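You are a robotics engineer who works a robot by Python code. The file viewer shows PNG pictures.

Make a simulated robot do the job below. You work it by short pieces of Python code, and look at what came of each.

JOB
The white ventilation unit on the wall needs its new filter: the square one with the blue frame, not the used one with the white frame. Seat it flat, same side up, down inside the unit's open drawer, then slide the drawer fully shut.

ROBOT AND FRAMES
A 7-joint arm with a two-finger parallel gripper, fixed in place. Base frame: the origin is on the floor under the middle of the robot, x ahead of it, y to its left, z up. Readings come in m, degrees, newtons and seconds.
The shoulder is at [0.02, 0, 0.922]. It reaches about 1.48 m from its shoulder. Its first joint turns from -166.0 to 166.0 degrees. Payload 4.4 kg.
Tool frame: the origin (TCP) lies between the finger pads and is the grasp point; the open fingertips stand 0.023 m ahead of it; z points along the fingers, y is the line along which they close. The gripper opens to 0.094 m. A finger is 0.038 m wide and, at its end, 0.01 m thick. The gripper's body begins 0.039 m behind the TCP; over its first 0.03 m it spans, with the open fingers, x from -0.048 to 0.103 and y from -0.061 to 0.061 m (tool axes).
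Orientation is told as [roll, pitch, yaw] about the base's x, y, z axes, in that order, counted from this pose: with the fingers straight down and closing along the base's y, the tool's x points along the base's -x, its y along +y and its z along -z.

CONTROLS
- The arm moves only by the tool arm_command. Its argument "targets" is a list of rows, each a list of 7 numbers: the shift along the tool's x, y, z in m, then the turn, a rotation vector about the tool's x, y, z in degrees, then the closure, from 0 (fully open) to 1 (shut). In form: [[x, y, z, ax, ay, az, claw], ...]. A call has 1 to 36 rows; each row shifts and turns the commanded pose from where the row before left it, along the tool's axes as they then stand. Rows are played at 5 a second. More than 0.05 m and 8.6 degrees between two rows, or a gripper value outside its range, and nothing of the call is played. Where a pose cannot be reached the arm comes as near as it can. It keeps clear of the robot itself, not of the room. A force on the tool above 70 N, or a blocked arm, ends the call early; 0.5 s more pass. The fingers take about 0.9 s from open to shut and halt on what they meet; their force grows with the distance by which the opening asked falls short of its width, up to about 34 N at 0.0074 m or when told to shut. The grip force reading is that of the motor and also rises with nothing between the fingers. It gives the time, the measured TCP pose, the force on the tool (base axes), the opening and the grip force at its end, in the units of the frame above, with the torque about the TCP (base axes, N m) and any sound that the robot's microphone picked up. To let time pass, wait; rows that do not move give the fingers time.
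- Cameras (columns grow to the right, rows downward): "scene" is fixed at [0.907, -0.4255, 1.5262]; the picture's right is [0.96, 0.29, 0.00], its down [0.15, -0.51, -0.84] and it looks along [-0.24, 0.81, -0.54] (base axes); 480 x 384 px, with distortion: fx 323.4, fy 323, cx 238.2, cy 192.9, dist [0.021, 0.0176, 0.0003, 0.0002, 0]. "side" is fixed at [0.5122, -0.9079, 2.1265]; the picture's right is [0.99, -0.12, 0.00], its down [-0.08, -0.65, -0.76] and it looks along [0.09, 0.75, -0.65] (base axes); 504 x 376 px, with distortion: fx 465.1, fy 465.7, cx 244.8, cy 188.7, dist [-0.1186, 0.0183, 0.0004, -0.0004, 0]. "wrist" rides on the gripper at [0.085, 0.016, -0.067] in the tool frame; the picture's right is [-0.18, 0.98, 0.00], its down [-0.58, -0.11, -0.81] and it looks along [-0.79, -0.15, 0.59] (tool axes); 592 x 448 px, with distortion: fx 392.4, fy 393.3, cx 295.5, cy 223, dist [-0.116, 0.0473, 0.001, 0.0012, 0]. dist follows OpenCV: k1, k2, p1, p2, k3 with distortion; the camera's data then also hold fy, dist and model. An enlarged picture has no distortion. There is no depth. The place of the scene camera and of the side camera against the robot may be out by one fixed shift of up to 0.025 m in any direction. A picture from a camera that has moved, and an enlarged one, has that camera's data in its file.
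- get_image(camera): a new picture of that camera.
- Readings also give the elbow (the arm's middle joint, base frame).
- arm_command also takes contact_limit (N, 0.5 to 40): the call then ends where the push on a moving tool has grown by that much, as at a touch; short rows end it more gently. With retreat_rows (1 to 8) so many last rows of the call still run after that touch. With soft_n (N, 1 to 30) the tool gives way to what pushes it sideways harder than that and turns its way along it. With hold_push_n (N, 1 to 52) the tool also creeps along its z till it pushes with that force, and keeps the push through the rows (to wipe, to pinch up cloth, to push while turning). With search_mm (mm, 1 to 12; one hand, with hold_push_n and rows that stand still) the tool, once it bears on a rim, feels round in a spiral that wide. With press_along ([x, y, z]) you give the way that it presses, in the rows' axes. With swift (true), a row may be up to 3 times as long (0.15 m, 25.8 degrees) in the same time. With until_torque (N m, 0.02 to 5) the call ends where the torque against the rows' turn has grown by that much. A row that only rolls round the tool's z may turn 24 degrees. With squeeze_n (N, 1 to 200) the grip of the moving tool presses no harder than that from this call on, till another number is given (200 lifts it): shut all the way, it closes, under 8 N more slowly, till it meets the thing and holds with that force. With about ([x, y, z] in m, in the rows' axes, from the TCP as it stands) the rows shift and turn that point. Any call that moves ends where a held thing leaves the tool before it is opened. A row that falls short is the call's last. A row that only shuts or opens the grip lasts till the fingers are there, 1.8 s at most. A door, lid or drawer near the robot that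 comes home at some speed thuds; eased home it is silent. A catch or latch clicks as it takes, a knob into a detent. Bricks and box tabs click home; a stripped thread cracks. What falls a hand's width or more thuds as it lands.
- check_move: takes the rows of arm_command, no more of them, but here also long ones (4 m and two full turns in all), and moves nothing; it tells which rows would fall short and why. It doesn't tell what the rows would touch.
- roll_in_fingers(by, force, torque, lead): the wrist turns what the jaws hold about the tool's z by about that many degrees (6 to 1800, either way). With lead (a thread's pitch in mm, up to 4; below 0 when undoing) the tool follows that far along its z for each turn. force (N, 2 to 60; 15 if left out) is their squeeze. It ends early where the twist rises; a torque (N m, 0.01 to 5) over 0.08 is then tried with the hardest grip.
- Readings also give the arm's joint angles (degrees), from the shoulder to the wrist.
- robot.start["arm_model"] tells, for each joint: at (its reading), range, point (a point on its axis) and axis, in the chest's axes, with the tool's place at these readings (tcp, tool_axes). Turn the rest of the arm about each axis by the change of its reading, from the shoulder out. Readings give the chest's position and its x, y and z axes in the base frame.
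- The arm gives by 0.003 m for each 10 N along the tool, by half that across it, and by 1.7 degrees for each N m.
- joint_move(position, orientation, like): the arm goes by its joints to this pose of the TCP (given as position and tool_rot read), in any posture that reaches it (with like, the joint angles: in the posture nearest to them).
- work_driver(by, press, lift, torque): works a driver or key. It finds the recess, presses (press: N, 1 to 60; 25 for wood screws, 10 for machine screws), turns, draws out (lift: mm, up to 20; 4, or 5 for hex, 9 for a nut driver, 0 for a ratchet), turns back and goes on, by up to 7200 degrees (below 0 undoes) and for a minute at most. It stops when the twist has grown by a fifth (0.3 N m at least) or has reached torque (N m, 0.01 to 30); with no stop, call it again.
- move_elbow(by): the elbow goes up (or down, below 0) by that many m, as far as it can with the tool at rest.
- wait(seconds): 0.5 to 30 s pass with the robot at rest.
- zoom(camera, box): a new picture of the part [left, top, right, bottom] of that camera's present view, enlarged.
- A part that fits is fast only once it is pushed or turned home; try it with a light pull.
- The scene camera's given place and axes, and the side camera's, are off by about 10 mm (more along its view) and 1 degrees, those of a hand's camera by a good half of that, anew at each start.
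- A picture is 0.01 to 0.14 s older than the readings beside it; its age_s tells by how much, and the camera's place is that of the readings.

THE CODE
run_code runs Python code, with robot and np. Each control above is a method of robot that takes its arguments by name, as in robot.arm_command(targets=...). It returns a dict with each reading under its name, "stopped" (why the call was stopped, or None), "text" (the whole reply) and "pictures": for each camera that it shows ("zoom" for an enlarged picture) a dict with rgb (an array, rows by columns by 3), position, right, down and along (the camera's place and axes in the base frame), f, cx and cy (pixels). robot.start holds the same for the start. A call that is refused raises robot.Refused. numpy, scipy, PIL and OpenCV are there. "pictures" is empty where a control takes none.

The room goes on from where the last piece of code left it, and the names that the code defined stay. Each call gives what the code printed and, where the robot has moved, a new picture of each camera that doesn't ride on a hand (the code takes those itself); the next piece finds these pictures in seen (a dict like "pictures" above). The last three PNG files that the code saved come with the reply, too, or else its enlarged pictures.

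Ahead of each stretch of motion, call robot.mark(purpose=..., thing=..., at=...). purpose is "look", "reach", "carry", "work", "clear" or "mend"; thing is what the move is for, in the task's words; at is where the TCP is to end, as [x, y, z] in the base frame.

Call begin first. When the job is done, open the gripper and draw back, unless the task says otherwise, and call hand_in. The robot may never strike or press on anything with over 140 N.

Request:
begin()

```text
The code runs in /workdir/runs/start0.
time_s: 0.0
position: [0.4574, 0.511, 1.3112]
tool_rot: [0.1, 0.0, 0.0]
force: [-0.2, -0.2, -0.4]
torque: [0.0, -0.01, 0.03]
grip_width: 0.0939
gripper_force: 0.1
joint angles: [-49.5, -5.6, 12.2, 97.0, 0.0, 76.3, 49.5]
elbow: [0.0569, 0.044, 1.5875]
chest position: [-0.0013, 0.0009, 0.9219]
chest axes: [[1.0, 0.0, 0.0], [0.0, 1.0, 0.0], [0.0, 0.0, 1.0]]
at 0 s; pictures: scene, side
```

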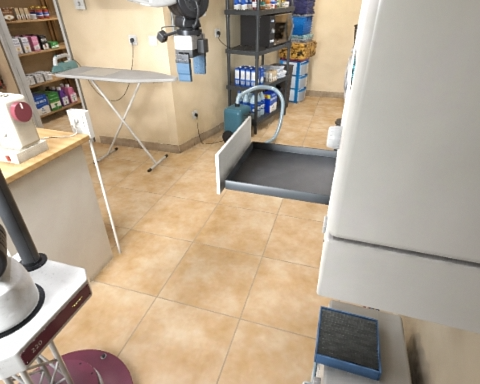

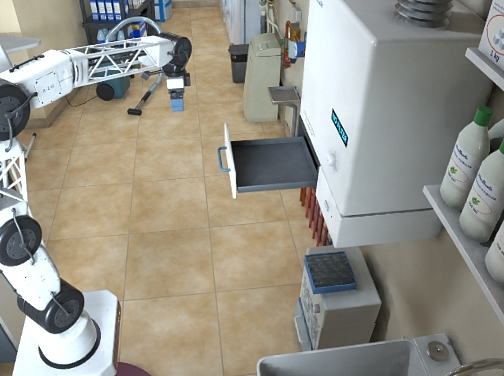

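```python
print(robot.start.keys())
print(robot.start['text'] if 'text' in robot.start else '')
print(robot.start['arm_model'])
from PIL import Image
def save(p,name,scale=1):
    im=Image.fromarray(p['rgb'])
    if scale!=1: im=im.resize((int(im.width*scale),int(im.height*scale)),Image.LANCZOS)
    im.save(name)
for k,v in robot.start['pictures'].items():
    print(k,{a:b for a,b in v.items() if a!='rgb'})
save(robot.start['pictures']['scene'],'scene.png',2)
save(robot.start['pictures']['side'],'side.png',2)
w=robot.get_image(camera='wrist')
print(w['text'])
save(w['pictures']['wrist'],'wrist.png',1.5)
```

```text
dict_keys(['stopped', 'text', 'time_s', 'position', 'tool_rot', 'force', 'torque', 'grip_width', 'gripper_force', 'joint angles', 'elbow', 'chest position', 'chest axes', 'pictures', 'arm_model'])
time_s: 0.0
position: [0.4574, 0.511, 1.3112]
tool_rot: [0.1, 0.0, 0.0]
force: [-0.2, -0.2, -0.4]
torque: [0.0, -0.01, 0.03]
grip_width: 0.0939
gripper_force: 0.1
joint angles: [-49.5, -5.6, 12.2, 97.0, 0.0, 76.3, 49.5]
elbow: [0.0569, 0.044, 1.5875]
chest position: [-0.0013, 0.0009, 0.9219]
chest axes: [[1.0, 0.0, 0.0], [0.0, 1.0, 0.0], [0.0, 0.0, 1.0]]
{'at': [-49.51, -5.58, 12.22, 97.03, 0.0, 76.34, 49.51], 'range': [[-164.0, 164.0], [-84.0, 118.0], [-26.0, 95.0], [2.0, 147.0], [-164.0, 164.0], [-115.0, 115.0], [-172.0, 172.0]], 'point': [[0.02, 0.0, -0.2219], [0.02, 0.0, 0.0], [-0.0014, -0.025, 0.3364], [0.0556, 0.0416, 0.6665], [0.189, 0.198, 0.6669], [0.4568, 0.5116, 0.5667], [0.4568, 0.5116, 0.4967]], 'axis': [[0.0, 0.0, -1.0], [-0.7605, 0.6493, 0.0], [-0.7605, 0.6493, 0.0], [-0.7605, 0.6493, 0.0], [0.6309, 0.739, -0.2362], [-0.7605, 0.6493, -0.0001], [0.0, -0.0001, -1.0]], 'slides': [False, False, False, False, False, False, False], 'tcp': [0.4568, 0.5115, 0.3897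], 'tool_axes': [[-1.0, -0.0001, 0.0], [-0.0001, 1.0, -0.0001], [0.0, -0.0001, -1.0]]}
scene {'position': array([ 0.907 , -0.4255,  1.5262]), 'right': array([0.9578, 0.2874, 0.    ]), 'down': array([ 0.1538, -0.5127, -0.8447]), 'along': array([-0.2428,  0.809 , -0.5353]), 'f': 323.4, 'cx': 238.2, 'cy': 192.9, 'fy': 323.0, 'dist': array([0.021 , 0.0176, 0.0003, 0.0002, 0.    ]), 'model': 'radial', 'age_s': 0.042}
wrist {'position': array([0.3726, 0.5279, 1.3792]), 'right': array([ 1.850e-01,  9.827e-01, -2.000e-04]), 'down': array([ 0.5812, -0.1092,  0.8064]), 'along': array([ 0.7924, -0.1494, -0.5914]), 'f': 392.4, 'cx': 295.5, 'cy': 223.0, 'fy': 393.3, 'dist': array([-0.116 ,  0.0473,  0.001 ,  0.0012,  0.    ]), 'model': 'radial', 'age_s': 0.033}
side {'position': array([ 0.5122, -0.9079,  2.1265]), 'right': array([ 0.9922, -0.1245,  0.    ]), 'down': array([-0.0814, -0.6482, -0.7571]), 'along': array([ 0.0943,  0.7512, -0.6533]), 'f': 465.1, 'cx': 244.8, 'cy': 188.7, 'fy': 465.7, 'dist': array([-0.1186,  0.0183,  0.0004, -0.0004,  0.    ]), 'model': 'radial', 'age_s': 0.047}
taken
at 0 s; pictures: scene.png, side.png, wrist.png
```

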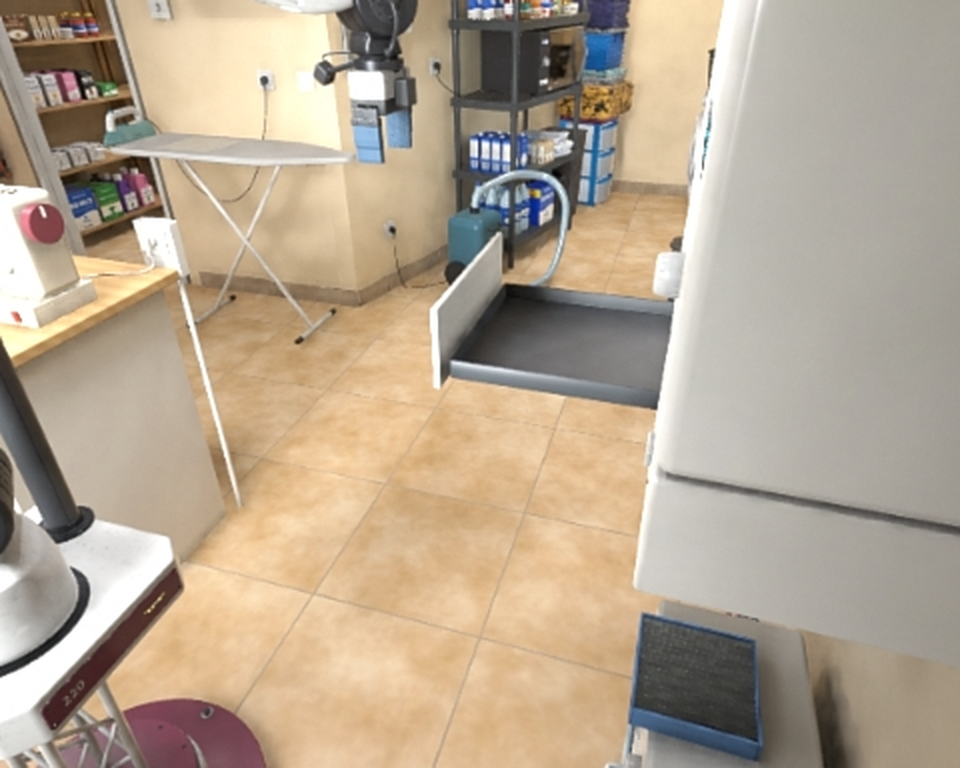

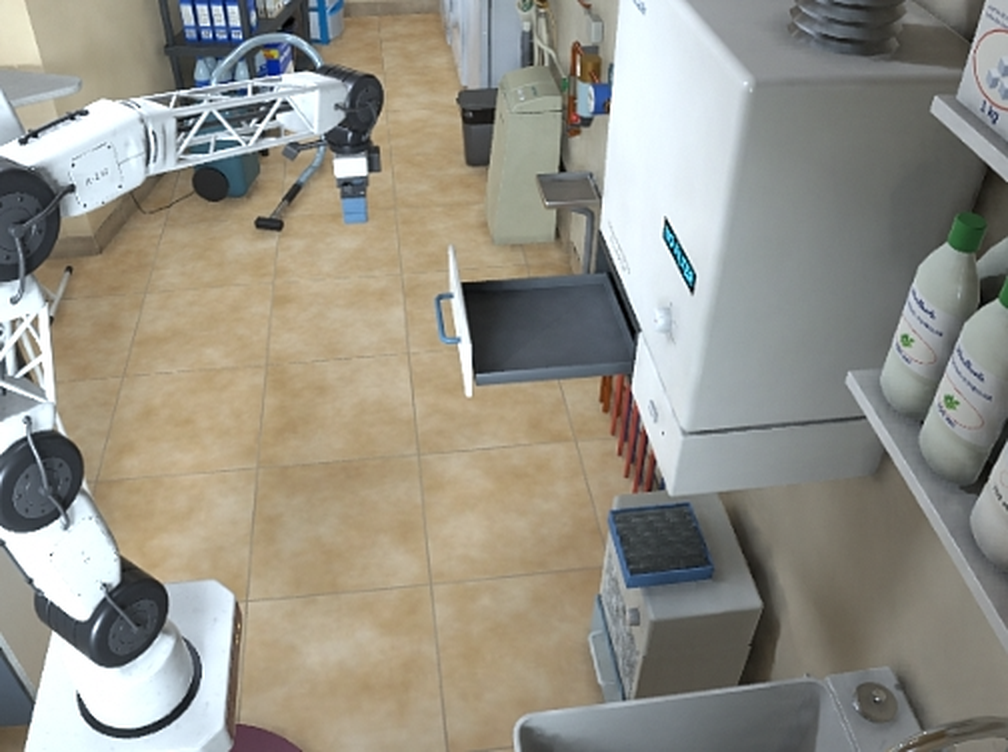

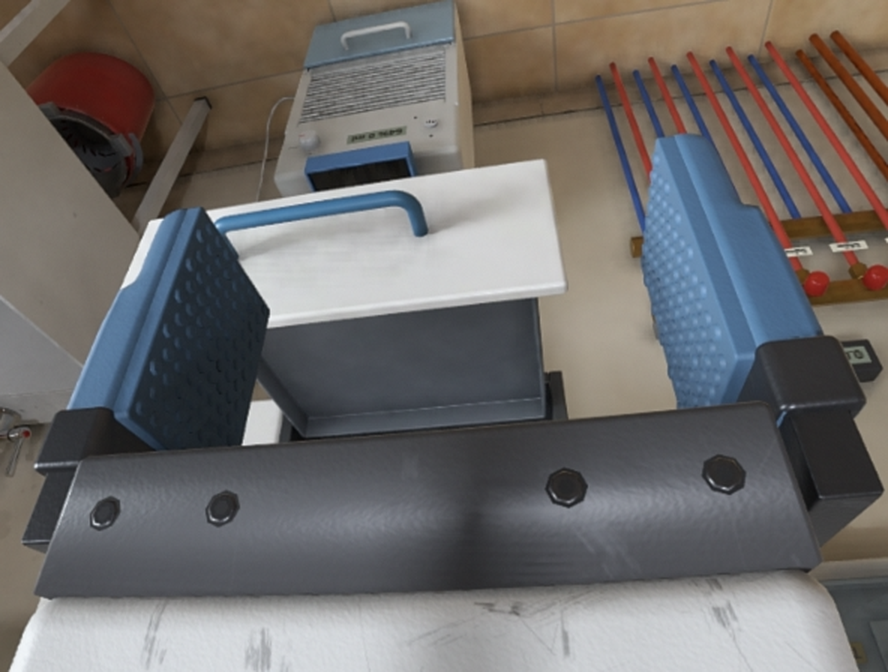

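```python
Z={}
def zoom(cam,box,name):
    r=robot.zoom(camera=cam,box=box)
    p=r['pictures']['zoom']; Z[name]=p
    print(name,p['rgb'].shape,{a:b for a,b in p.items() if a!='rgb'})
    save(p,name+'.png')
    return p
zoom('scene',[295,290,415,384],'sc_f')
zoom('side',[285,235,395,325],'si_f')
zoom('wrist',[170,50,320,160],'wr_f')
```

```text
sc_f (384, 480, 3) {'position': array([ 0.907 , -0.4255,  1.5262]), 'right': array([0.9578, 0.2874, 0.    ]), 'down': array([ 0.1538, -0.5127, -0.8447]), 'along': array([-0.2428,  0.809 , -0.5353]), 'f': 1308.0, 'cx': -227.3, 'cy': -385.3, 'age_s': 0.042}
si_f (376, 504, 3) {'position': array([ 0.5122, -0.9079,  2.1265]), 'right': array([ 0.9922, -0.1245,  0.    ]), 'down': array([-0.0814, -0.6482, -0.7571]), 'along': array([ 0.0943,  0.7512, -0.6533]), 'f': 1882.6, 'cx': -140.9, 'cy': -187.6, 'age_s': 0.047}
wr_f (450, 592, 3) {'position': array([0.3726, 0.5279, 1.3792]), 'right': array([ 1.850e-01,  9.827e-01, -2.000e-04]), 'down': array([ 0.5812, -0.1092,  0.8064]), 'along': array([ 0.7924, -0.1494, -0.5914]), 'f': 1498.5, 'cx': 496.6, 'cy': 686.9, 'age_s': 0.033}
at 0 s; pictures: sc_f.png, si_f.png, wr_f.png
```

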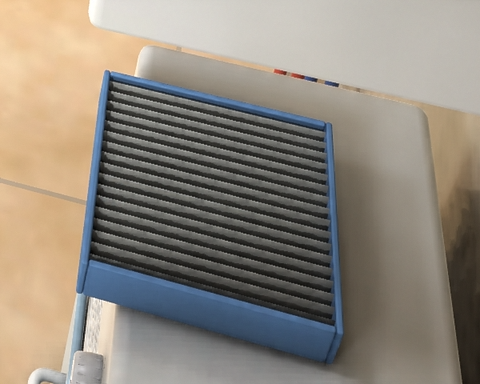

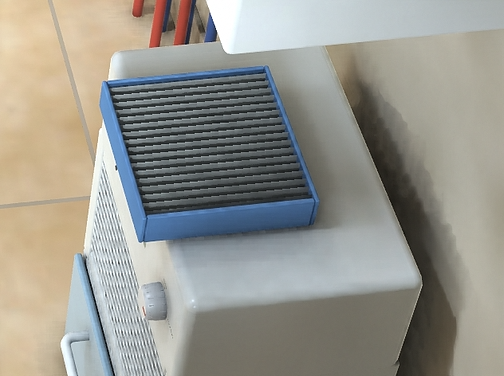

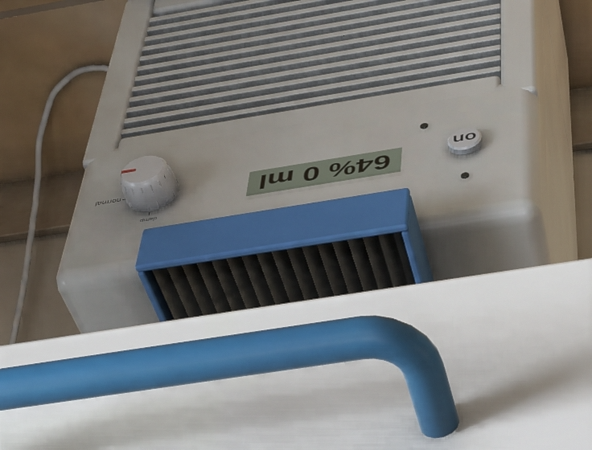

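```python
zoom('scene',[205,105,350,220],'sc_d')
zoom('side',[205,110,335,207],'si_d')
for n in ['sc_d','si_d']: save(Z[n],n+'.png',2)
zoom('wrist',[70,80,410,330],'wr_d'); save(Z['wr_d'],'wr_d.png',2)
```

```text
sc_d (384, 480, 3) {'position': array([ 0.907 , -0.4255,  1.5262]), 'right': array([0.9578, 0.2874, 0.    ]), 'down': array([ 0.1538, -0.5127, -0.8447]), 'along': array([-0.2428,  0.809 , -0.5353]), 'f': 1073.2, 'cx': 110.0, 'cy': 292.8, 'age_s': 0.042}
si_d (376, 504, 3) {'position': array([ 0.5122, -0.9079,  2.1265]), 'right': array([ 0.9922, -0.1245,  0.    ]), 'down': array([-0.0814, -0.6482, -0.7571]), 'along': array([ 0.0943,  0.7512, -0.6533]), 'f': 1790.3, 'cx': 153.7, 'cy': 305.2, 'age_s': 0.047}
wr_d (450, 592, 3) {'position': array([0.3726, 0.5279, 1.3792]), 'right': array([ 1.850e-01,  9.827e-01, -2.000e-04]), 'down': array([ 0.5812, -0.1092,  0.8064]), 'along': array([ 0.7924, -0.1494, -0.5914]), 'f': 654.9, 'cx': 396.2, 'cy': 257.7, 'age_s': 0.033}
at 0 s; pictures: sc_d.png, si_d.png, wr_d.png
```

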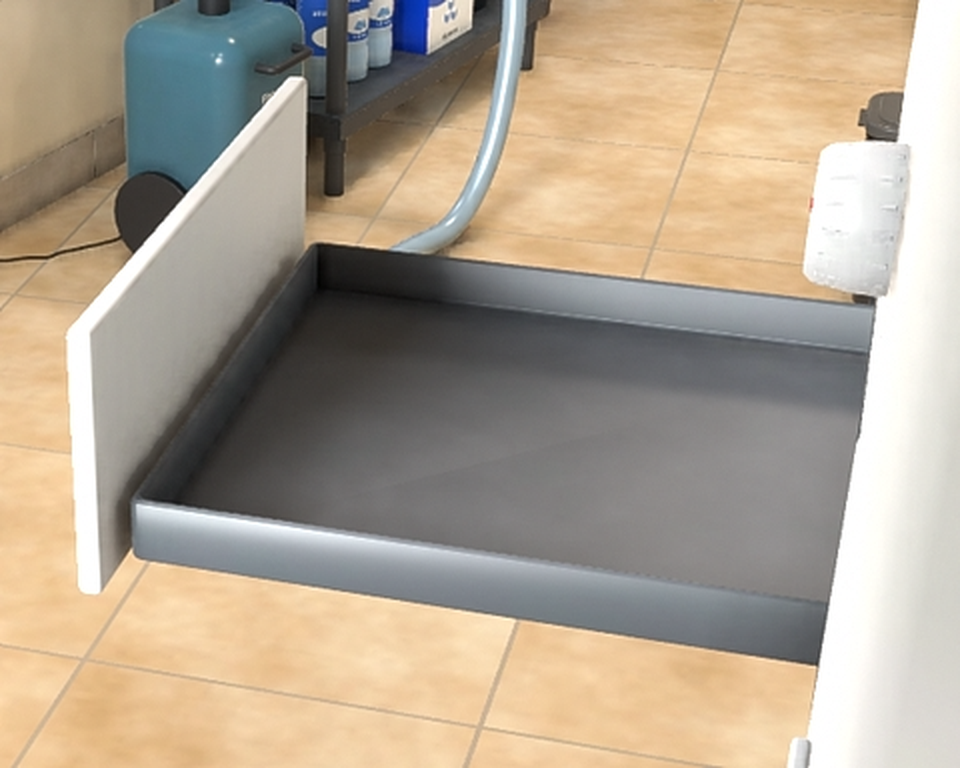

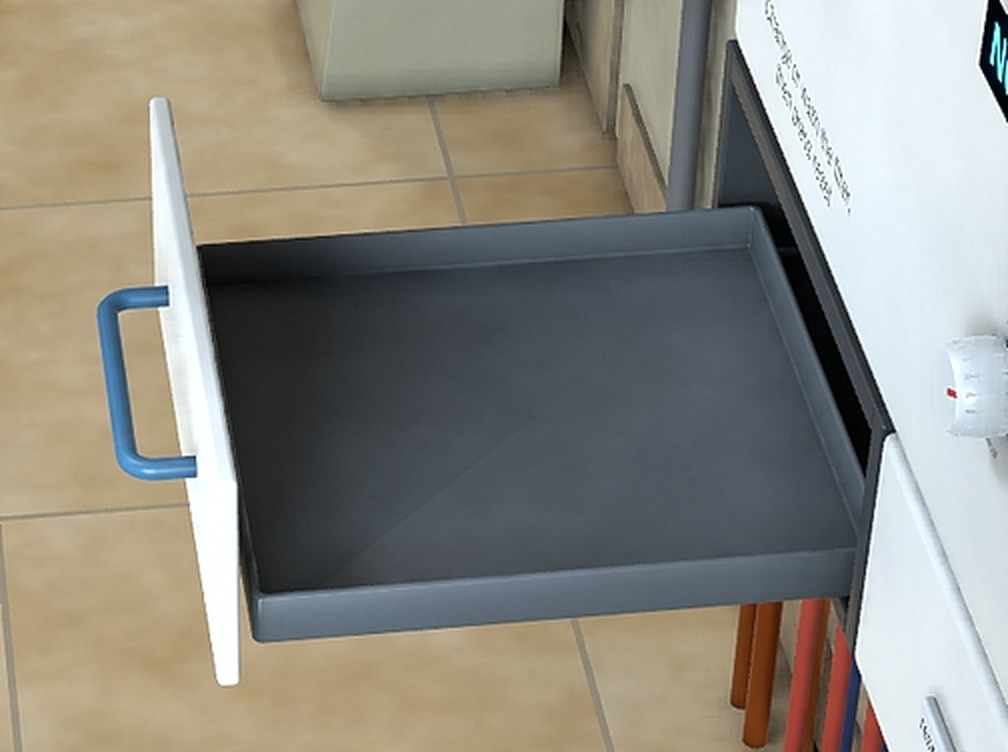

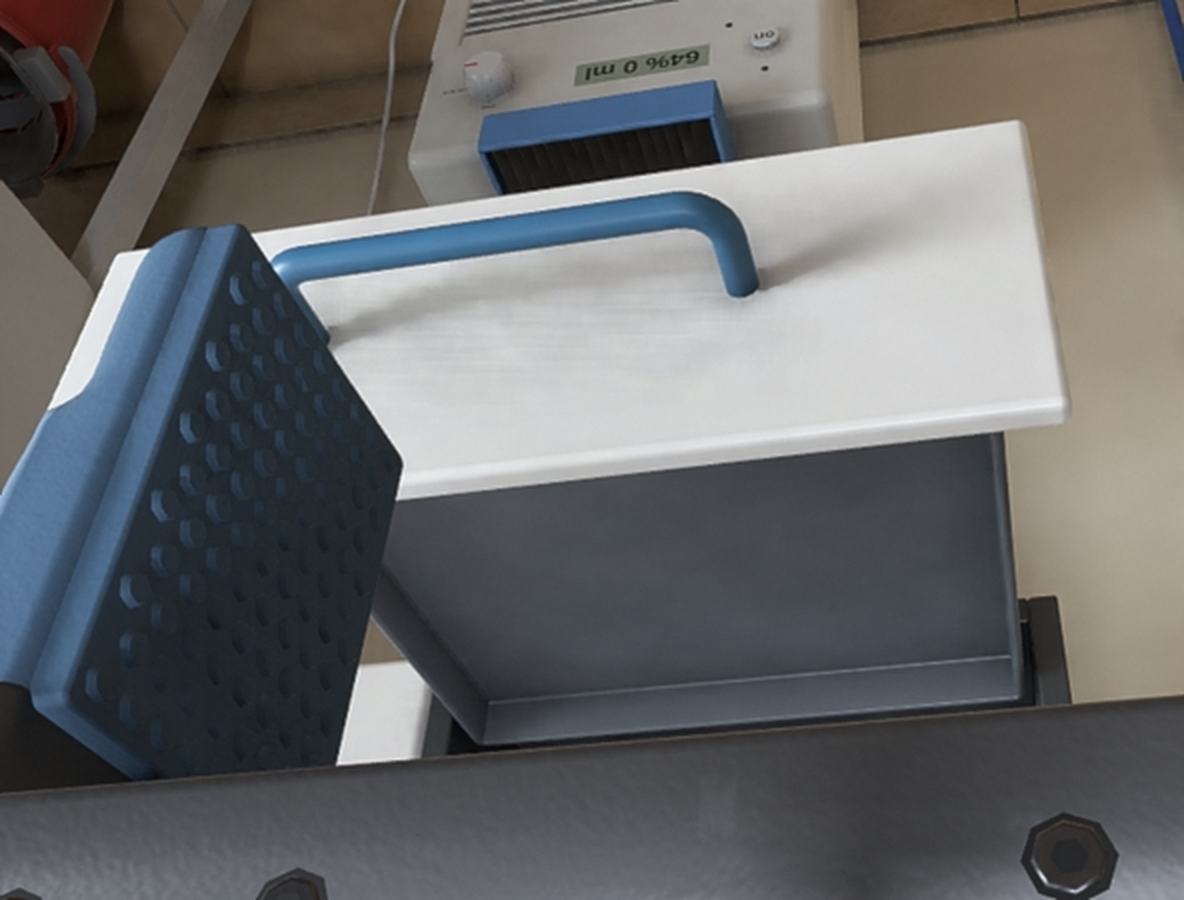

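```python
import cv2
np.set_printoptions(precision=4,suppress=True,linewidth=150)
def ray(p,u,v,s=1):
    u=(u+0.5)/s-0.5; v=(v+0.5)/s-0.5
    if 'dist' in p:
        K=np.array([[p['f'],0,p['cx']],[0,p['fy'],p['cy']],[0,0,1]])
        x,y=cv2.undistortPoints(np.array([[[u,v]]],float),K,np.array(p['dist'])).ravel()
    else:
        x=(u-p['cx'])/p['f']; y=(v-p['cy'])/p.get('fy',p['f'])
    d=np.array(p['right'])*x+np.array(p['down'])*y+np.array(p['along'])
    return np.array(p['position']),d/np.linalg.norm(d)
def tri(*rs):
    A=np.zeros((3,3));b=np.zeros(3)
    for o,d in rs:
        M=np.eye(3)-np.outer(d,d);A+=M;b+=M@o
    X=np.linalg.solve(A,b)
    return X,np.array([np.linalg.norm(np.cross(X-o,d)) for o,d in rs])
def proj(p,X,s=1):
    X=np.atleast_2d(X)-np.array(p['position'])
    c=np.stack([X@p['right'],X@p['down'],X@p['along']],1)
    if 'dist' in p:
        K=np.array([[p['f'],0,p['cx']],[0,p['fy'],p['cy']],[0,0,1]])
        uv=cv2.projectPoints(c,np.zeros(3),np.zeros(3),K,np.array(p['dist']))[0].reshape(-1,2)
    else:
        uv=np.stack([c[:,0]/c[:,2]*p['f']+p['cx'],c[:,1]/c[:,2]*p['f']+p['cy']],1)
    return (uv+0.5)*s-0.5
def onz(r,z):
    o,d=r; return o+d*(z-o[2])/d[2]
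R=lambda n,u,v,s=1: ray(Z[n],u,v,s)
print('filter')
print('top far-left (x-,y+)',tri(R('sc_f',105,70),R('si_f',103,81)), tri(R('sc_f',105,70),R('si_f',103,81),R('wr_f',408,226)))
print('top far-right',tri(R('sc_f',331,123),R('si_f',269,66)))
print('top near-right',tri(R('sc_f',343,333),R('si_f',319,200)))
print('top near-left',tri(R('sc_f',81,262),R('si_f',143,219)),tri(R('sc_f',81,262),R('si_f',143,219),R('wr_f',136,266)))
print('bot near-left',tri(R('sc_f',77,292),R('si_f',140,243)),tri(R('sc_f',77,292),R('si_f',140,243),R('wr_f',143,230)))
print('bot near-right',tri(R('sc_f',333,364),R('si_f',314,225)))
print('drawer')
print('near-left top',tri(R('sc_d',134,497,2),R('si_d',256,596,2)))
print('near-left bot',tri(R('sc_d',134,558,2),R('si_d',256,641,2)))
print('far-left top',tri(R('sc_d',314,243,2),R('si_d',199,246,2)))
print('front far top',tri(R('sc_d',297,77,2),R('si_d',160,98,2)),tri(R('sc_d',297,77,2),R('si_d',160,98,2),R('wr_d',1068,412,2)))
print('front near top',tri(R('sc_d',79,330,2),R('si_d',226,482,2)))
print('front near bot',tri(R('sc_d',90,592,2),R('si_d',228,685,2)))
print('back far top',tri(R('wr_d',1021,700,2),R('si_d',757,206,2)))
print('back far inner bot',tri(R('wr_d',1010,657,2),R('si_d',750,247,2)))
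print('back near top',tri(R('wr_d',481,744,2),R('si_d',864,546,2)))
print('handle far base',tri(R('wr_d',742,288,2),R('si_d',168,296,2)))
```

```text
filter
top far-left (x-,y+) (array([0.9781, 0.5041, 0.442 ]), array([0.0075, 0.0075])) (array([0.9482, 0.3713, 0.5925]), array([0.0201, 0.017 , 0.0114]))
top far-right (array([1.2187, 0.5902, 0.3391]), array([0.0068, 0.0068]))
top near-right (array([1.186 , 0.3053, 0.4323]), array([0.015, 0.015]))
top near-left (array([0.9687, 0.2688, 0.4847]), array([0.0119, 0.0119])) (array([0.9463, 0.1908, 0.5917]), array([0.0193, 0.0157, 0.0111]))
bot near-left (array([0.97  , 0.2678, 0.4435]), array([0.0123, 0.0123])) (array([0.9473, 0.19  , 0.5537]), array([0.02  , 0.0159, 0.0115]))
bot near-right (array([1.1834, 0.2955, 0.4006]), array([0.0155, 0.0155]))
drawer
near-left top (array([0.6432, 0.3238, 1.0677]), array([0.0007, 0.0007]))
near-left bot (array([0.6427, 0.3254, 1.0374]), array([0.0007, 0.0007]))
far-left top (array([0.6472, 0.6072, 1.0661]), array([0.0028, 0.0028]))
front far top (array([0.6316, 0.62  , 1.1503]), array([0.0043, 0.0043])) (array([0.6342, 0.5591, 1.1739]), array([0.0158, 0.0134, 0.014 ]))
front near top (array([0.6288, 0.3025, 1.1533]), array([0.0013, 0.0013]))
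front near bot (array([0.6279, 0.3087, 1.027 ]), array([0.0004, 0.0004]))
back far top (array([0.9163, 0.536 , 1.1023]), array([0.0098, 0.0098]))
back far inner bot (array([0.9138, 0.533 , 1.0805]), array([0.0093, 0.0093]))
back near top (array([0.9083, 0.278 , 1.1005]), array([0.0056, 0.0056]))
handle far base (array([0.6149, 0.471 , 1.127 ]), array([0.0052, 0.0052]))
at 0 s; pictures: none, as the robot has not moved
```

```python
zoom('scene',[148,20,228,84],'sc_g'); save(Z['sc_g'],'sc_g.png',2)
zoom('side',[135,55,219,118],'si_g'); save(Z['si_g'],'si_g.png',2)
Z['wr0']=robot.get_image(camera='wrist')['pictures']['wrist']; save(Z['wr0'],'wr0.png',2)
P0=np.array(robot.start['position'])
for n in ['sc_g','si_g','wr0']:
    for sy in (-1,1):
        for sx in (-1,1):
            print(n,sx,sy,proj(Z[n],P0+[sx*.019,sy*.047,-.023],2),proj(Z[n],P0+[sx*.019,sy*.057,-.023],2))
```

```text
sc_g (384, 480, 3) {'position': array([ 0.907 , -0.4255,  1.5262]), 'right': array([0.9578, 0.2874, 0.    ]), 'down': array([ 0.1538, -0.5127, -0.8447]), 'along': array([-0.2428,  0.809 , -0.5353]), 'f': 1948.8, 'cx': 541.3, 'cy': 1037.2, 'age_s': 0.042}
si_g (376, 504, 3) {'position': array([ 0.5122, -0.9079,  2.1265]), 'right': array([ 0.9922, -0.1245,  0.    ]), 'down': array([-0.0814, -0.6482, -0.7571]), 'along': array([ 0.0943,  0.7512, -0.6533]), 'f': 2696.0, 'cx': 650.3, 'cy': 787.0, 'age_s': 0.047}
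sc_g -1 -1 [[299.4171 748.0425]] [[281.0043 757.7505]]
sc_g 1 -1 [[440.899 759.116]] [[423.5194 769.0139]]
sc_g -1 1 [[458.4519 664.1927]] [[474.0083 655.9907]]
sc_g 1 1 [[590.8916 673.6938]] [[605.552  665.3446]]
si_g -1 -1 [[463.6978 721.4654]] [[463.968  739.7181]]
si_g 1 -1 [[594.693  712.8159]] [[595.5903 730.9854]]
si_g -1 1 [[461.2791 558.0535]] [[461.034  541.4927]]
si_g 1 1 [[586.658 550.131]] [[585.8437 533.6421]]
wr0 -1 -1 [[257.4365 260.2276]] [[200.2309 270.9469]]
wr0 1 -1 [[359.3278 414.1109]] [[311.1662 420.3687]]
wr0 -1 1 [[904.7336 158.2006]] [[980.7146 148.356 ]]
wr0 1 1 [[878.0729 350.4901]] [[937.4603 343.6294]]
at 0 s; pictures: sc_g.png, si_g.png, wr0.png
```

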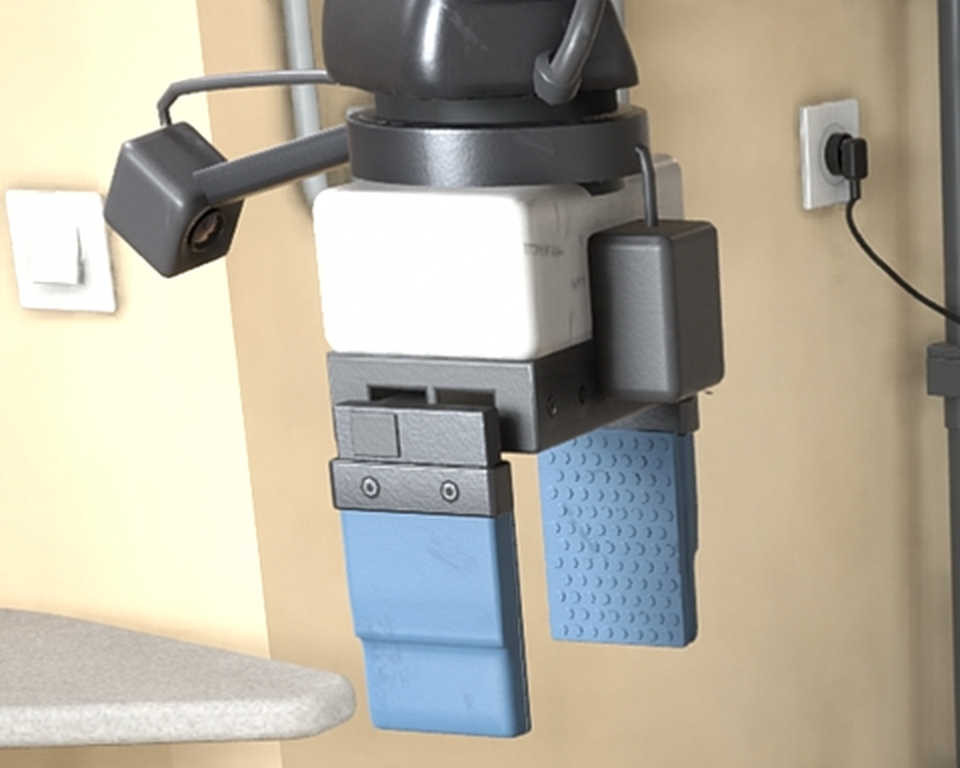

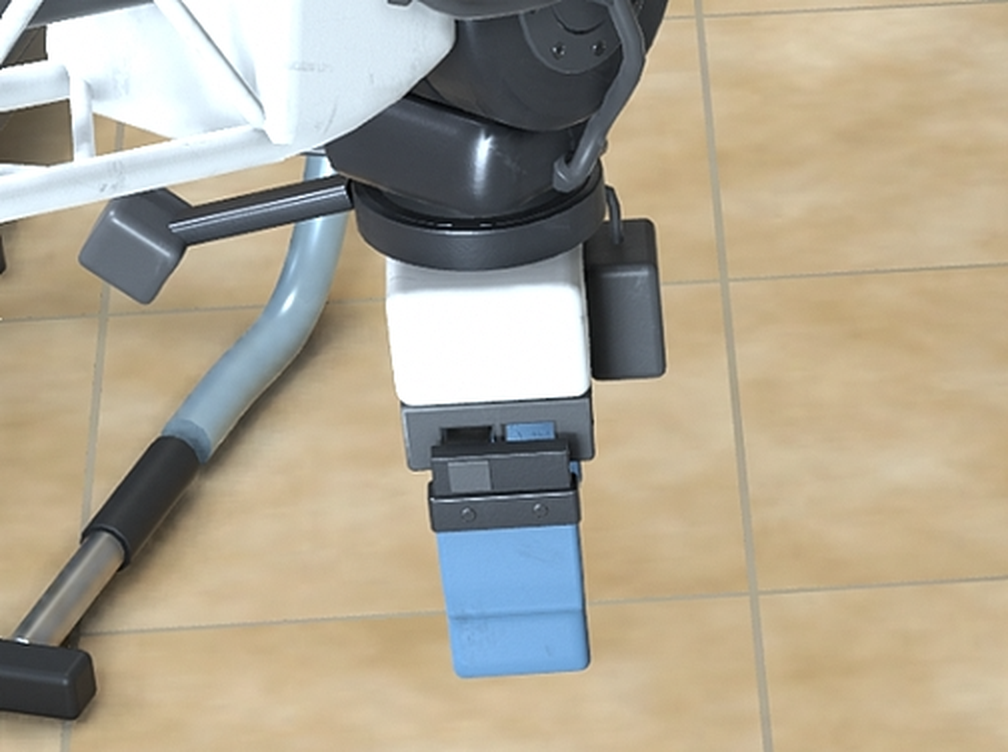

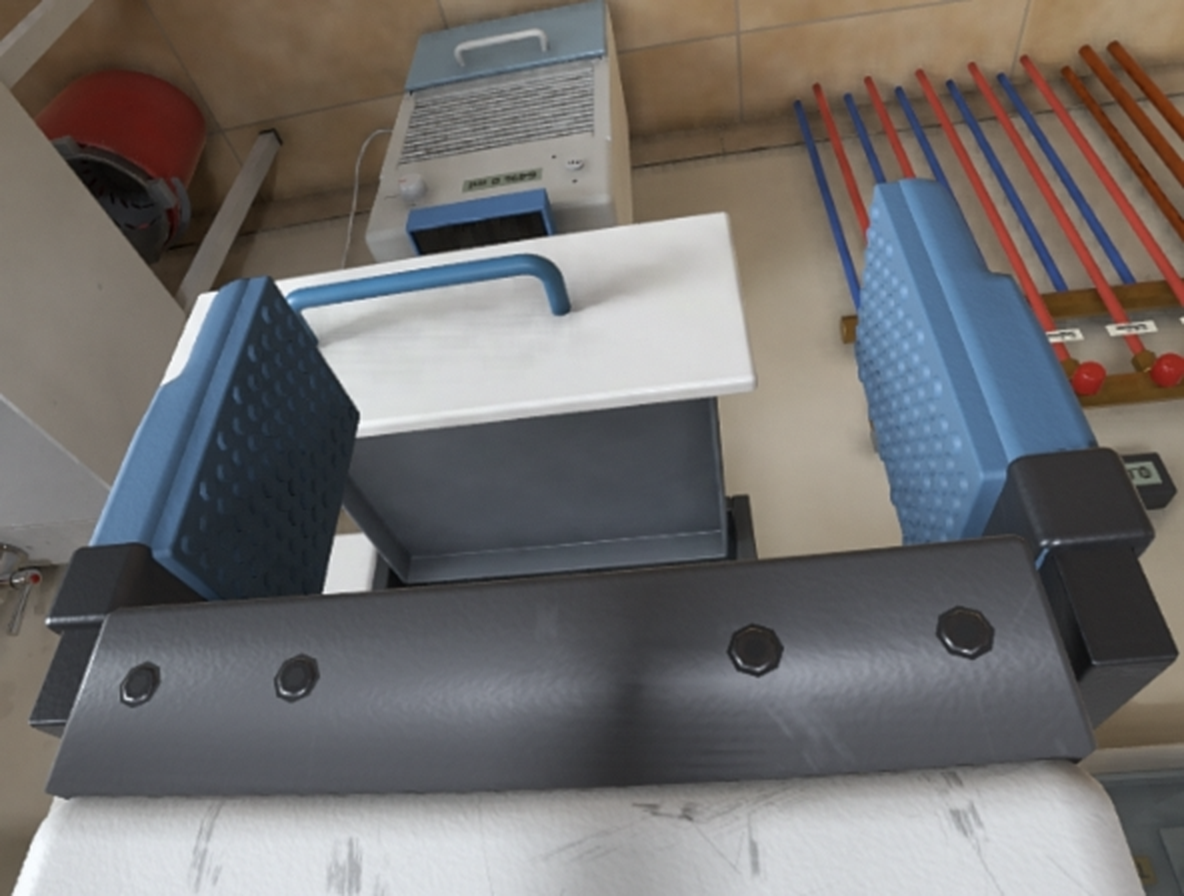

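```python
zoom('scene',[90,170,330,362],'sc_t'); save(Z['sc_t'],'sc_t.png',2)
zoom('side',[50,120,320,322],'si_t'); save(Z['si_t'],'si_t.png',2)
zoom('wrist',[60,0,400,150],'wr_t'); save(Z['wr_t'],'wr_t.png',2)
```

```text
sc_t (384, 480, 3) {'position': array([ 0.907 , -0.4255,  1.5262]), 'right': array([0.9578, 0.2874, 0.    ]), 'down': array([ 0.1538, -0.5127, -0.8447]), 'along': array([-0.2428,  0.809 , -0.5353]), 'f': 649.4, 'cx': 296.0, 'cy': 46.2, 'age_s': 0.042}
si_t (376, 504, 3) {'position': array([ 0.5122, -0.9079,  2.1265]), 'right': array([ 0.9922, -0.1245,  0.    ]), 'down': array([-0.0814, -0.6482, -0.7571]), 'along': array([ 0.0943,  0.7512, -0.6533]), 'f': 843.3, 'cx': 364.9, 'cy': 127.4, 'age_s': 0.047}
wr_t (450, 592, 3) {'position': array([0.3726, 0.5279, 1.3792]), 'right': array([ 0.185 ,  0.9827, -0.0002]), 'down': array([ 0.5812, -0.1092,  0.8064]), 'along': array([ 0.7924, -0.1494, -0.5914]), 'f': 643.6, 'cx': 413.5, 'cy': 400.5, 'age_s': 0.033}
at 0 s; pictures: sc_t.png, si_t.png, wr_t.png
```

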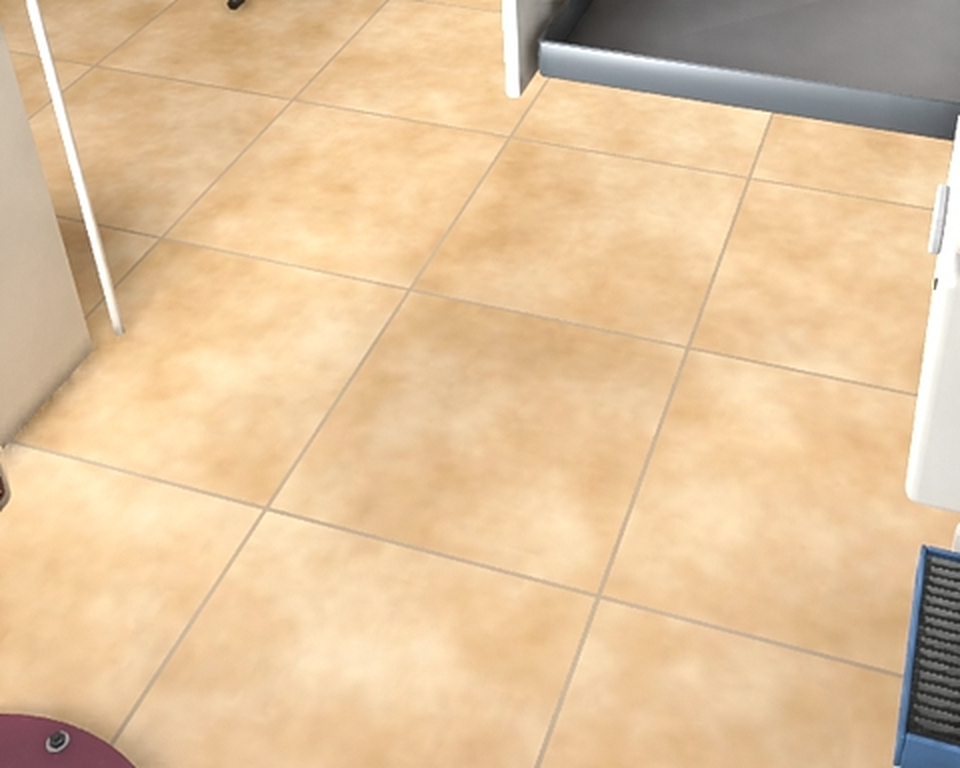

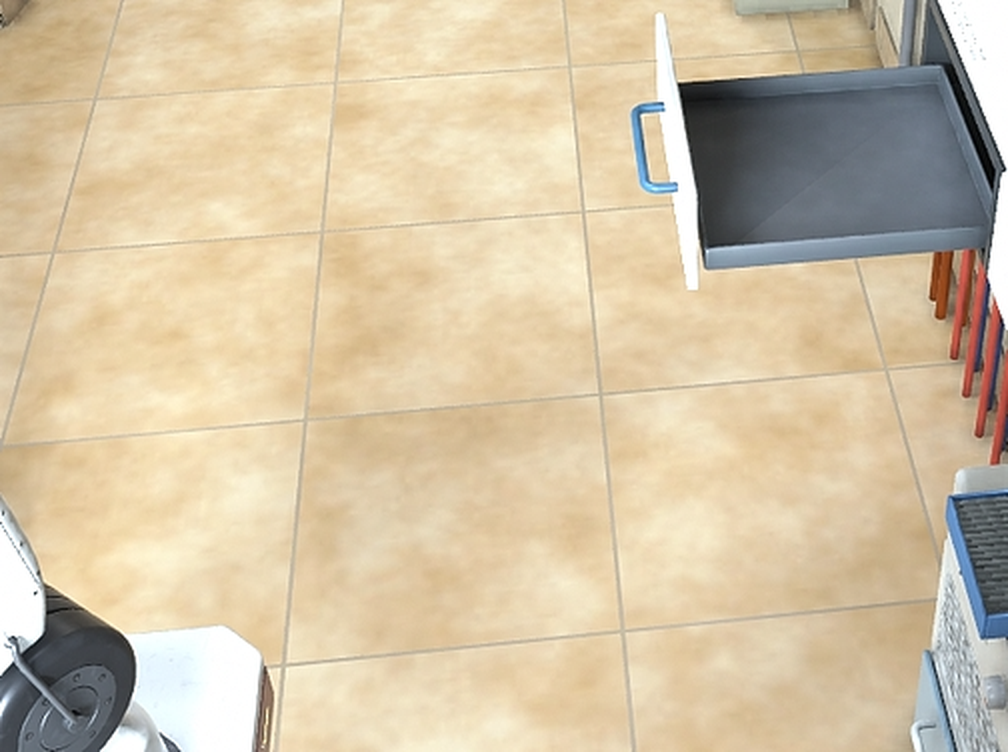

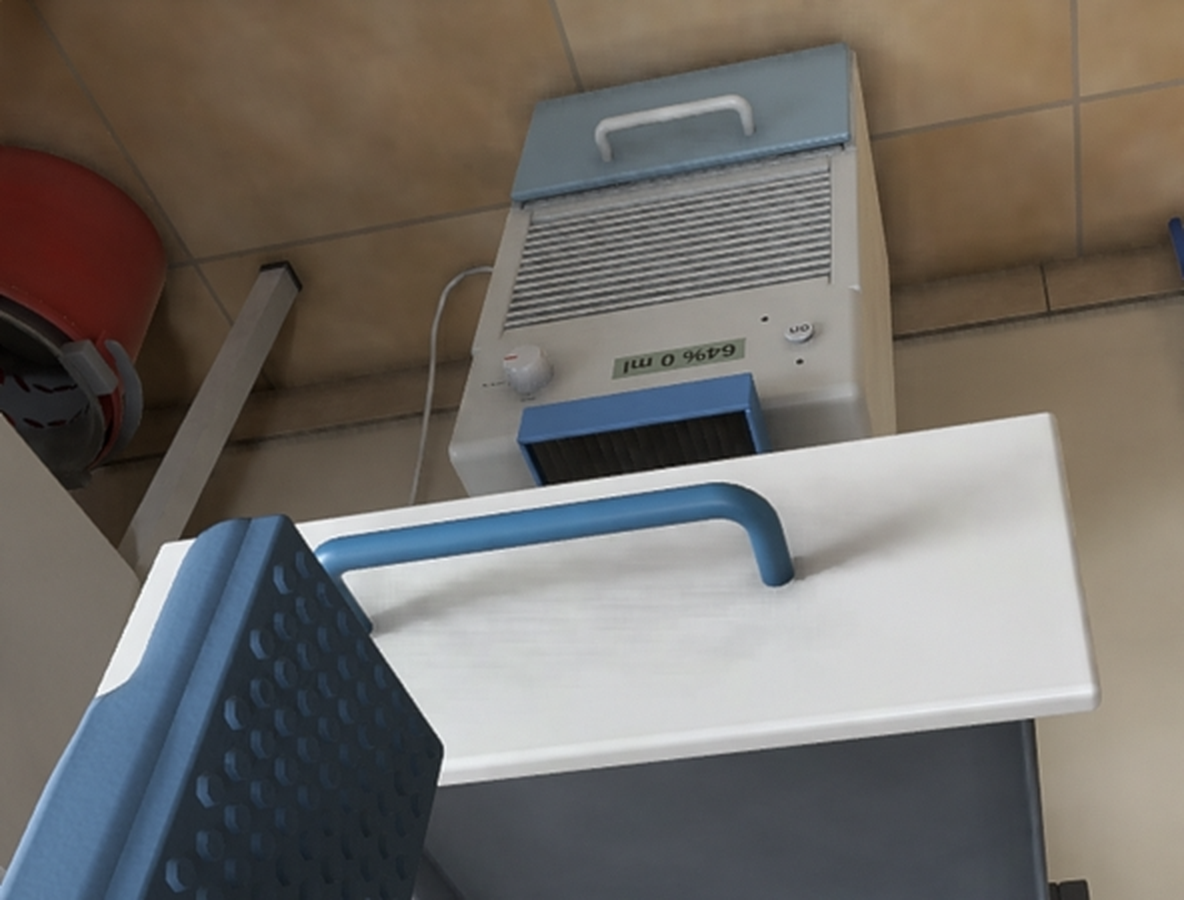

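```python
from scipy.spatial.transform import Rotation as Rot
from scipy.optimize import least_squares
tiles=[('sc_t',598,597),('sc_t',266,509),('sc_t',688,348),('sc_t',410,290),('sc_t',161,238),('sc_t',749,178),('sc_t',510,137),('sc_t',294,100),('sc_t',95,66),
('si_t',623,631),('si_t',286,665),('si_t',601,394),('si_t',305,420),('si_t',887,369),('si_t',583,211),('si_t',322,232),('si_t',53,254),('si_t',570,66),('si_t',335,82),('si_t',96,99),('si_t',798,50),
('wr_t',1076,100),('wr_t',193,261)]
for n,u,v in tiles: print(n,u,v,onz(R(n,u,v,2),0))
```

```text
sc_t 598 597 [0.5904 0.6552 0.    ]
sc_t 266 509 [0.0845 0.6587 0.    ]
sc_t 688 348 [0.5976 1.1621 0.    ]
sc_t 410 290 [0.0926 1.1636 0.    ]
sc_t 161 238 [-0.4111  1.1651  0.    ]
sc_t 749 178 [0.6039 1.6676 0.    ]
sc_t 510 137 [0.0994 1.6672 0.    ]
sc_t 294 100 [-0.3992  1.6667  0.    ]
sc_t 95 66 [-0.8994  1.6658  0.    ]
si_t 623 631 [0.5459 0.6825 0.    ]
si_t 286 665 [0.0376 0.6835 0.    ]
si_t 601 394 [0.5465 1.1945 0.    ]
si_t 305 420 [0.0331 1.1954 0.    ]
si_t 887 369 [1.0587 1.1932 0.    ]
si_t 583 211 [0.545  1.7077 0.    ]
si_t 322 232 [0.0333 1.7064 0.    ]
si_t 53 254 [-0.4785  1.704   0.    ]
si_t 570 66 [0.5464 2.2194 0.    ]
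si_t 335 82 [0.0323 2.2217 0.    ]
si_t 96 99 [-0.4772  2.2213  0.    ]
si_t 798 50 [1.058  2.2189 0.    ]
wr_t 1076 100 [1.0567 0.6615 0.    ]
wr_t 193 261 [ 1.0506 -0.3441  0.    ]
at 0 s; pictures: none, as the robot has not moved
```

```python
R0=np.diag([-1.,1,-1])
def toolR(rpy): return Rot.from_euler('xyz',rpy,degrees=True).as_matrix()@R0
POSE={}  # name -> (pos,R) of tool for wrist pics
for n in ['wr_f','wr_d','wr0','wr_t']: POSE[n]=(P0,toolR(robot.start['tool_rot']))
def camof(n): return {'sc':'sc','si':'si','wr':'wr'}[n[:2]]
def corr(n,q):
    p=dict(Z[n]); c=camof(n)
    w=np.array([q[c+'r%d'%i] for i in range(3)]); t=np.array([q[c+'t%d'%i] for i in range(3)])
    if c=='wr':
        Rt=POSE[n][1]; w=Rt@w; t=Rt@t
    else: t=t+np.array([q['sh%d'%i] for i in range(3)])
    M=Rot.from_rotvec(w).as_matrix()
    for k in ('right','down','along'): p[k]=M@p[k]
    p['position']=p['position']+t
    return p
par={}
def addp(k,v,s): par[k]=(v,s)
for c,(sr,st) in {'sc':(.012,.009),'si':(.012,.009),'wr':(.007,.004)}.items():
    for i in range(3): addp(c+'r%d'%i,0,sr); addp(c+'t%d'%i,0,st)
for i in range(3): addp('sh%d'%i,0,.012)
for k,v,s in [('gx',.56,1),('gy',.66,1),('gp',.5,.02),('ga',0,.05),
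 ('fx',.95,1),('fy',.28,1),('fz',.59,1),('fa',0,1),('fw',.18,1),('fl',.18,1),('fh',.04,1),
 ('dx',.64,1),('dy',.42,1),('dz',1.1,1),('da',0,.1),('dw',.26,1),('dl',.26,1),('dh',.03,1),('pw',.3,1),('pt',1.18,1),('pb',1.06,1),('px',-.015,.01),('hz',1.12,1),('hw',.12,1)]: addp(k,v,s)
def rz(a): return Rot.from_rotvec([0,0,a]).as_matrix()
def F(i,j,k): return lambda q: np.array([q['fx'],q['fy'],q['fz']])+rz(q['fa'])@np.array([i*q['fl'],j*q['fw']/2,-k*q['fh']])
def D(i,j,k): return lambda q: np.array([q['dx'],q['dy'],q['dz']])+rz(q['da'])@np.array([i*q['dl'],j*q['dw']/2,-k*q['dh']])
def PF(i,j,top): return lambda q: np.array([q['dx'],q['dy'],q['pt'] if top else q['pb']])+rz(q['da'])@np.array([q['px']+i*.005,j*q['pw']/2,0])
def G(i,j): return lambda q: np.array([q['gx'],q['gy'],0])+rz(q['ga'])@np.array([i*q['gp'],j*q['gp'],0])
def K(X): return lambda q: np.array(X)
obs=[]
for n,u,v in tiles:
    X=onz(R(n,u,v,2),0); obs.append((n,u,v,2,G(round((X[0]-.56)/.5),round((X[1]-.67)/.505)),1.5))
obs+=[('sc_f',105,70,1,F(0,1,0),1.2),('sc_f',331,123,1,F(1,1,0),1.2),('sc_f',343,333,1,F(1,-1,0),1.2),('sc_f',81,262,1,F(0,-1,0),1.5),('sc_f',77,292,1,F(0,-1,1),1.2),('sc_f',333,364,1,F(1,-1,1),1.2),
('si_f',103,81,1,F(0,1,0),1.2),('si_f',269,66,1,F(1,1,0),1.2),('si_f',319,200,1,F(1,-1,0),1.2),('si_f',143,219,1,F(0,-1,0),1.5),('si_f',140,243,1,F(0,-1,1),1.2),('si_f',314,225,1,F(1,-1,1),1.2),
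('wr_f',408,226,1,F(0,1,0),1.5),('wr_f',136,266,1,F(0,-1,0),1.5),('wr_f',143,230,1,F(0,-1,1),1.5),('wr_f',408,187,1,F(0,1,1),1.5),
('sc_d',133,497,2,D(0,-1,0),3),('si_d',256,596,2,D(0,-1,0),3),('sc_d',133,558,2,D(0,-1,1),3),('si_d',255,642,2,D(0,-1,1),3),('sc_d',313,242,2,D(0,1,0),3),('si_d',197,245,2,D(0,1,0),4),
('wr_d',1023,701,2,D(1,1,0),3),('si_d',758,205,2,D(1,1,0),3),('wr_d',480,745,2,D(1,-1,0),3),
('sc_d',297,77,2,PF(0,1,1),3),('si_d',160,98,2,PF(0,1,1),3),('wr_d',1070,412,2,PF(0,1,1),3),('sc_d',79,330,2,PF(0,-1,1),4),('si_d',226,482,2,PF(0,-1,1),5),('sc_d',90,593,2,PF(0,-1,0),3),('si_d',228,686,2,PF(0,-1,0),3),
('wr_d',1022,119,2,PF(-1,1,0),3),('wr_d',116,253,2,PF(-1,-1,0),3),
('sc_g',372,729,2,K(P0+[-.019,-.057,-.023]),5),('sc_g',520,740,2,K(P0+[.019,-.057,-.023]),5),('sc_g',551,641,2,K(P0+[-.019,.047,-.023]),5),('sc_g',686,648,2,K(P0+[.019,.047,-.023]),5),
('si_g',456,680,2,K(P0+[-.019,-.057,-.023]),5),('si_g',591,670,2,K(P0+[.019,-.057,-.023]),5),
('wr0',272,275,2,K(P0+[-.019,-.047,-.023]),6),('wr0',361,413,2,K(P0+[.019,-.047,-.023]),6),('wr0',875,181,2,K(P0+[-.019,.047,-.023]),6),('wr0',853,355,2,K(P0+[.019,.047,-.023]),8),
]
def solve(verbose=True):
    keys=list(par)
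    def res(x):
        q=dict(zip(keys,x)); r=[(q[k]-par[k][0])/par[k][1] for k in keys]
        cams={}
        for n,u,v,s,f,sg in obs:
            if n not in cams: cams[n]=corr(n,q)
            r+=list((proj(cams[n],f(q),s)[0]-[u,v])/sg)
        return np.array(r)
    S=least_squares(res,[par[k][0] for k in keys],x_scale=0.01)
    sd=np.sqrt(np.diag(np.linalg.inv(S.jac.T@S.jac)))
    q=dict(zip(keys,S.x))
    if verbose:
        print('; '.join('%s %.4f±%.4f'%(k,q[k],s) for k,s in zip(keys,sd)))
        r=S.fun[len(keys):].reshape(-1,2)
        print('rms',np.sqrt((r**2).mean()))
        for o,e in zip(obs,r):
            if np.abs(e).max()>1.5: print(o[:3],e)
    return q
Q=solve()
```

```text
scr0 0.0054±0.0016; sct0 -0.0084±0.0059; scr1 0.0104±0.0017; sct1 0.0039±0.0058; scr2 0.0096±0.0043; sct2 -0.0050±0.0057; sir0 -0.0027±0.0014; sit0 0.0032±0.0061; sir1 -0.0019±0.0016; sit1 -0.0013±0.0061; sir2 -0.0033±0.0043; sit2 -0.0030±0.0060; wrr0 0.0026±0.0025; wrt0 0.0063±0.0009; wrr1 -0.0010±0.0019; wrt1 0.0026±0.0008; wrr2 -0.0007±0.0043; wrt2 -0.0044±0.0009; sh0 -0.0093±0.0069; sh1 0.0047±0.0070; sh2 -0.0141±0.0060; gx 0.5486±0.0026; gy 0.6633±0.0040; gp 0.5056±0.0010; ga -0.0032±0.0043; fx 0.9320±0.0024; fy 0.2754±0.0032; fz 0.5963±0.0017; fa -0.0029±0.0049; fw 0.1789±0.0008; fl 0.1793±0.0007; fh 0.0383±0.0009; dx 0.6370±0.0013; dy 0.4030±0.0014; dz 1.0933±0.0011; da -0.0041±0.0047; dw 0.2662±0.0019; dl 0.2820±0.0019; dh 0.0271±0.0014; pw 0.2978±0.0017; pt 1.1695±0.0009; pb 1.0574±0.0012; px -0.0134±0.0008; hz 1.1200±1.0000; hw 0.1200±1.0000
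rms 0.4189968265638672
at 0 s; pictures: none, as the robot has not moved
```

```python
C=lambda n,u,v,s=1: ray(corr(n,Q),u,v,s)
def onp(r,ax,val):
    o,d=r; return o+d*(val-o[ax])/d[ax]
print('dehum front edge',onz(C('sc_f',137,66),.55),onz(C('sc_f',114,312),.55),onz(C('sc_f',107,380),.55))
print('knob mark',tri(C('wr_f',128,171),C('si_f',142,311)))
print('unit knob mark',tri(C('sc_d',811,205,2),C('si_d',951,393,2)))
print('unit low corner',tri(C('sc_f',92,22),C('si_f',226,52)))
print('handle far base',tri(C('wr_d',742,288,2),C('si_d',168,296,2)))
print('handle far bend',tri(C('wr_d',708,212,2),C('si_d',110,303,2)))
print('handle near bend',tri(C('wr_d',287,268,2),C('si_d',130,464,2)))
print('inner floor far back',tri(C('wr_d',1010,657,2),C('si_d',750,247,2)))
print('inner floor far front',onp(C('sc_d',319,289,2),1,.533))
print('slot top far',onp(C('si_d',730,42,2),0,.915),'slot top near',onp(C('si_d',880,432,2),0,.915),'slot bot near',onp(C('si_d',845,645,2),0,.915))
print('slot bot far',onp(C('wr_d',1055,597,2),0,.915))
AM=robot.start['arm_model']; CH=np.array(robot.start['chest position'])
def fk(j):
    Rm=np.eye(3);t=np.zeros(3);pts=[];axs=[]
    for i in range(7):
        p=np.array(AM['point'][i]);a=np.array(AM['axis'][i]);a/=np.linalg.norm(a)
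        pts.append(Rm@p+t+CH);axs.append(Rm@a)
        Ri=Rot.from_rotvec(a*np.radians(j[i]-AM['at'][i])).as_matrix()
        t=Rm@(p-Ri@p)+t;Rm=Rm@Ri
    return Rm@np.array(AM['tcp'])+t+CH,Rm@np.array(AM['tool_axes']).T,np.array(pts),np.array(axs)
print(fk(AM['at']))
Rg=np.array([[0,1,0],[0,0,1],[1,0,0]],float).T
print(np.linalg.det(Rg))
def row(p0,Ra,p1,Rb,c): return list(Ra.T@(np.array(p1)-p0))+list(Rot.from_matrix(Ra.T@Rb).as_rotvec(degrees=True))+[c]
r=robot.check_move(targets=[row(P0,R0,[.84,.275,.577],Rg,0)]);print(r)
```

```text
dehum front edge [0.9609 0.4166 0.55  ] [0.9604 0.1835 0.55  ] [0.9598 0.1317 0.55  ]
knob mark (array([0.9367, 0.1598, 0.4789]), array([0.0009, 0.0009]))
unit knob mark (array([0.8785, 0.1098, 1.3031]), array([0.0001, 0.0001]))
unit low corner (array([0.9031, 0.0022, 1.0476]), array([0.0003, 0.0003]))
handle far base (array([0.6188, 0.4677, 1.1138]), array([0.0003, 0.0003]))
handle far bend (array([0.5907, 0.4649, 1.1139]), array([0.0001, 0.0001]))
handle near bend (array([0.5894, 0.3444, 1.1127]), array([0.0002, 0.0002]))
inner floor far back (array([0.917 , 0.5313, 1.0709]), array([0.0002, 0.0002]))
inner floor far front [0.6415 0.533  1.0698]
slot top far [0.915  0.5975 1.15  ] slot top near [0.915  0.29   1.1411] slot bot near [0.915  0.2986 1.0089]
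slot bot far [0.915  0.5557 1.041 ]
(array([0.4555, 0.5124, 1.3116]), array([[-1.    , -0.0001,  0.    ],
       [-0.0001,  1.    , -0.0001],
       [ 0.    , -0.0001, -1.    ]]), array([[ 0.0187,  0.0009,  0.7   ],
       [ 0.0187,  0.0009,  0.9219],
       [-0.0027, -0.0241,  1.2583],
       [ 0.0543,  0.0425,  1.5884],
       [ 0.1877,  0.1989,  1.5888],
       [ 0.4555,  0.5125,  1.4886],
       [ 0.4555,  0.5125,  1.4186]]), array([[ 0.    ,  0.    , -1.    ],
       [-0.7605,  0.6493,  0.    ],
       [-0.7605,  0.6493,  0.    ],
       [-0.7605,  0.6493,  0.    ],
       [ 0.6309,  0.739 , -0.2362],
       [-0.7605,  0.6493, -0.0001],
       [ 0.    , -0.0001, -1.    ]]))
1.0
{'stopped': None, 'text': 'would fall short: row 1 (row 1: joint 3, 7 at its end (1 is at the shoulder); short by 0.369 m and 52.0 degrees; another posture of the arm reaches the last pose)', 'would fall short': 'row 1 (row 1: joint 3, 7 at its end (1 is at the shoulder); short by 0.369 m and 52.0 degrees; another posture of the arm reaches the last pose)', 'pictures': {}}
at 0 s; pictures: scene, side
```

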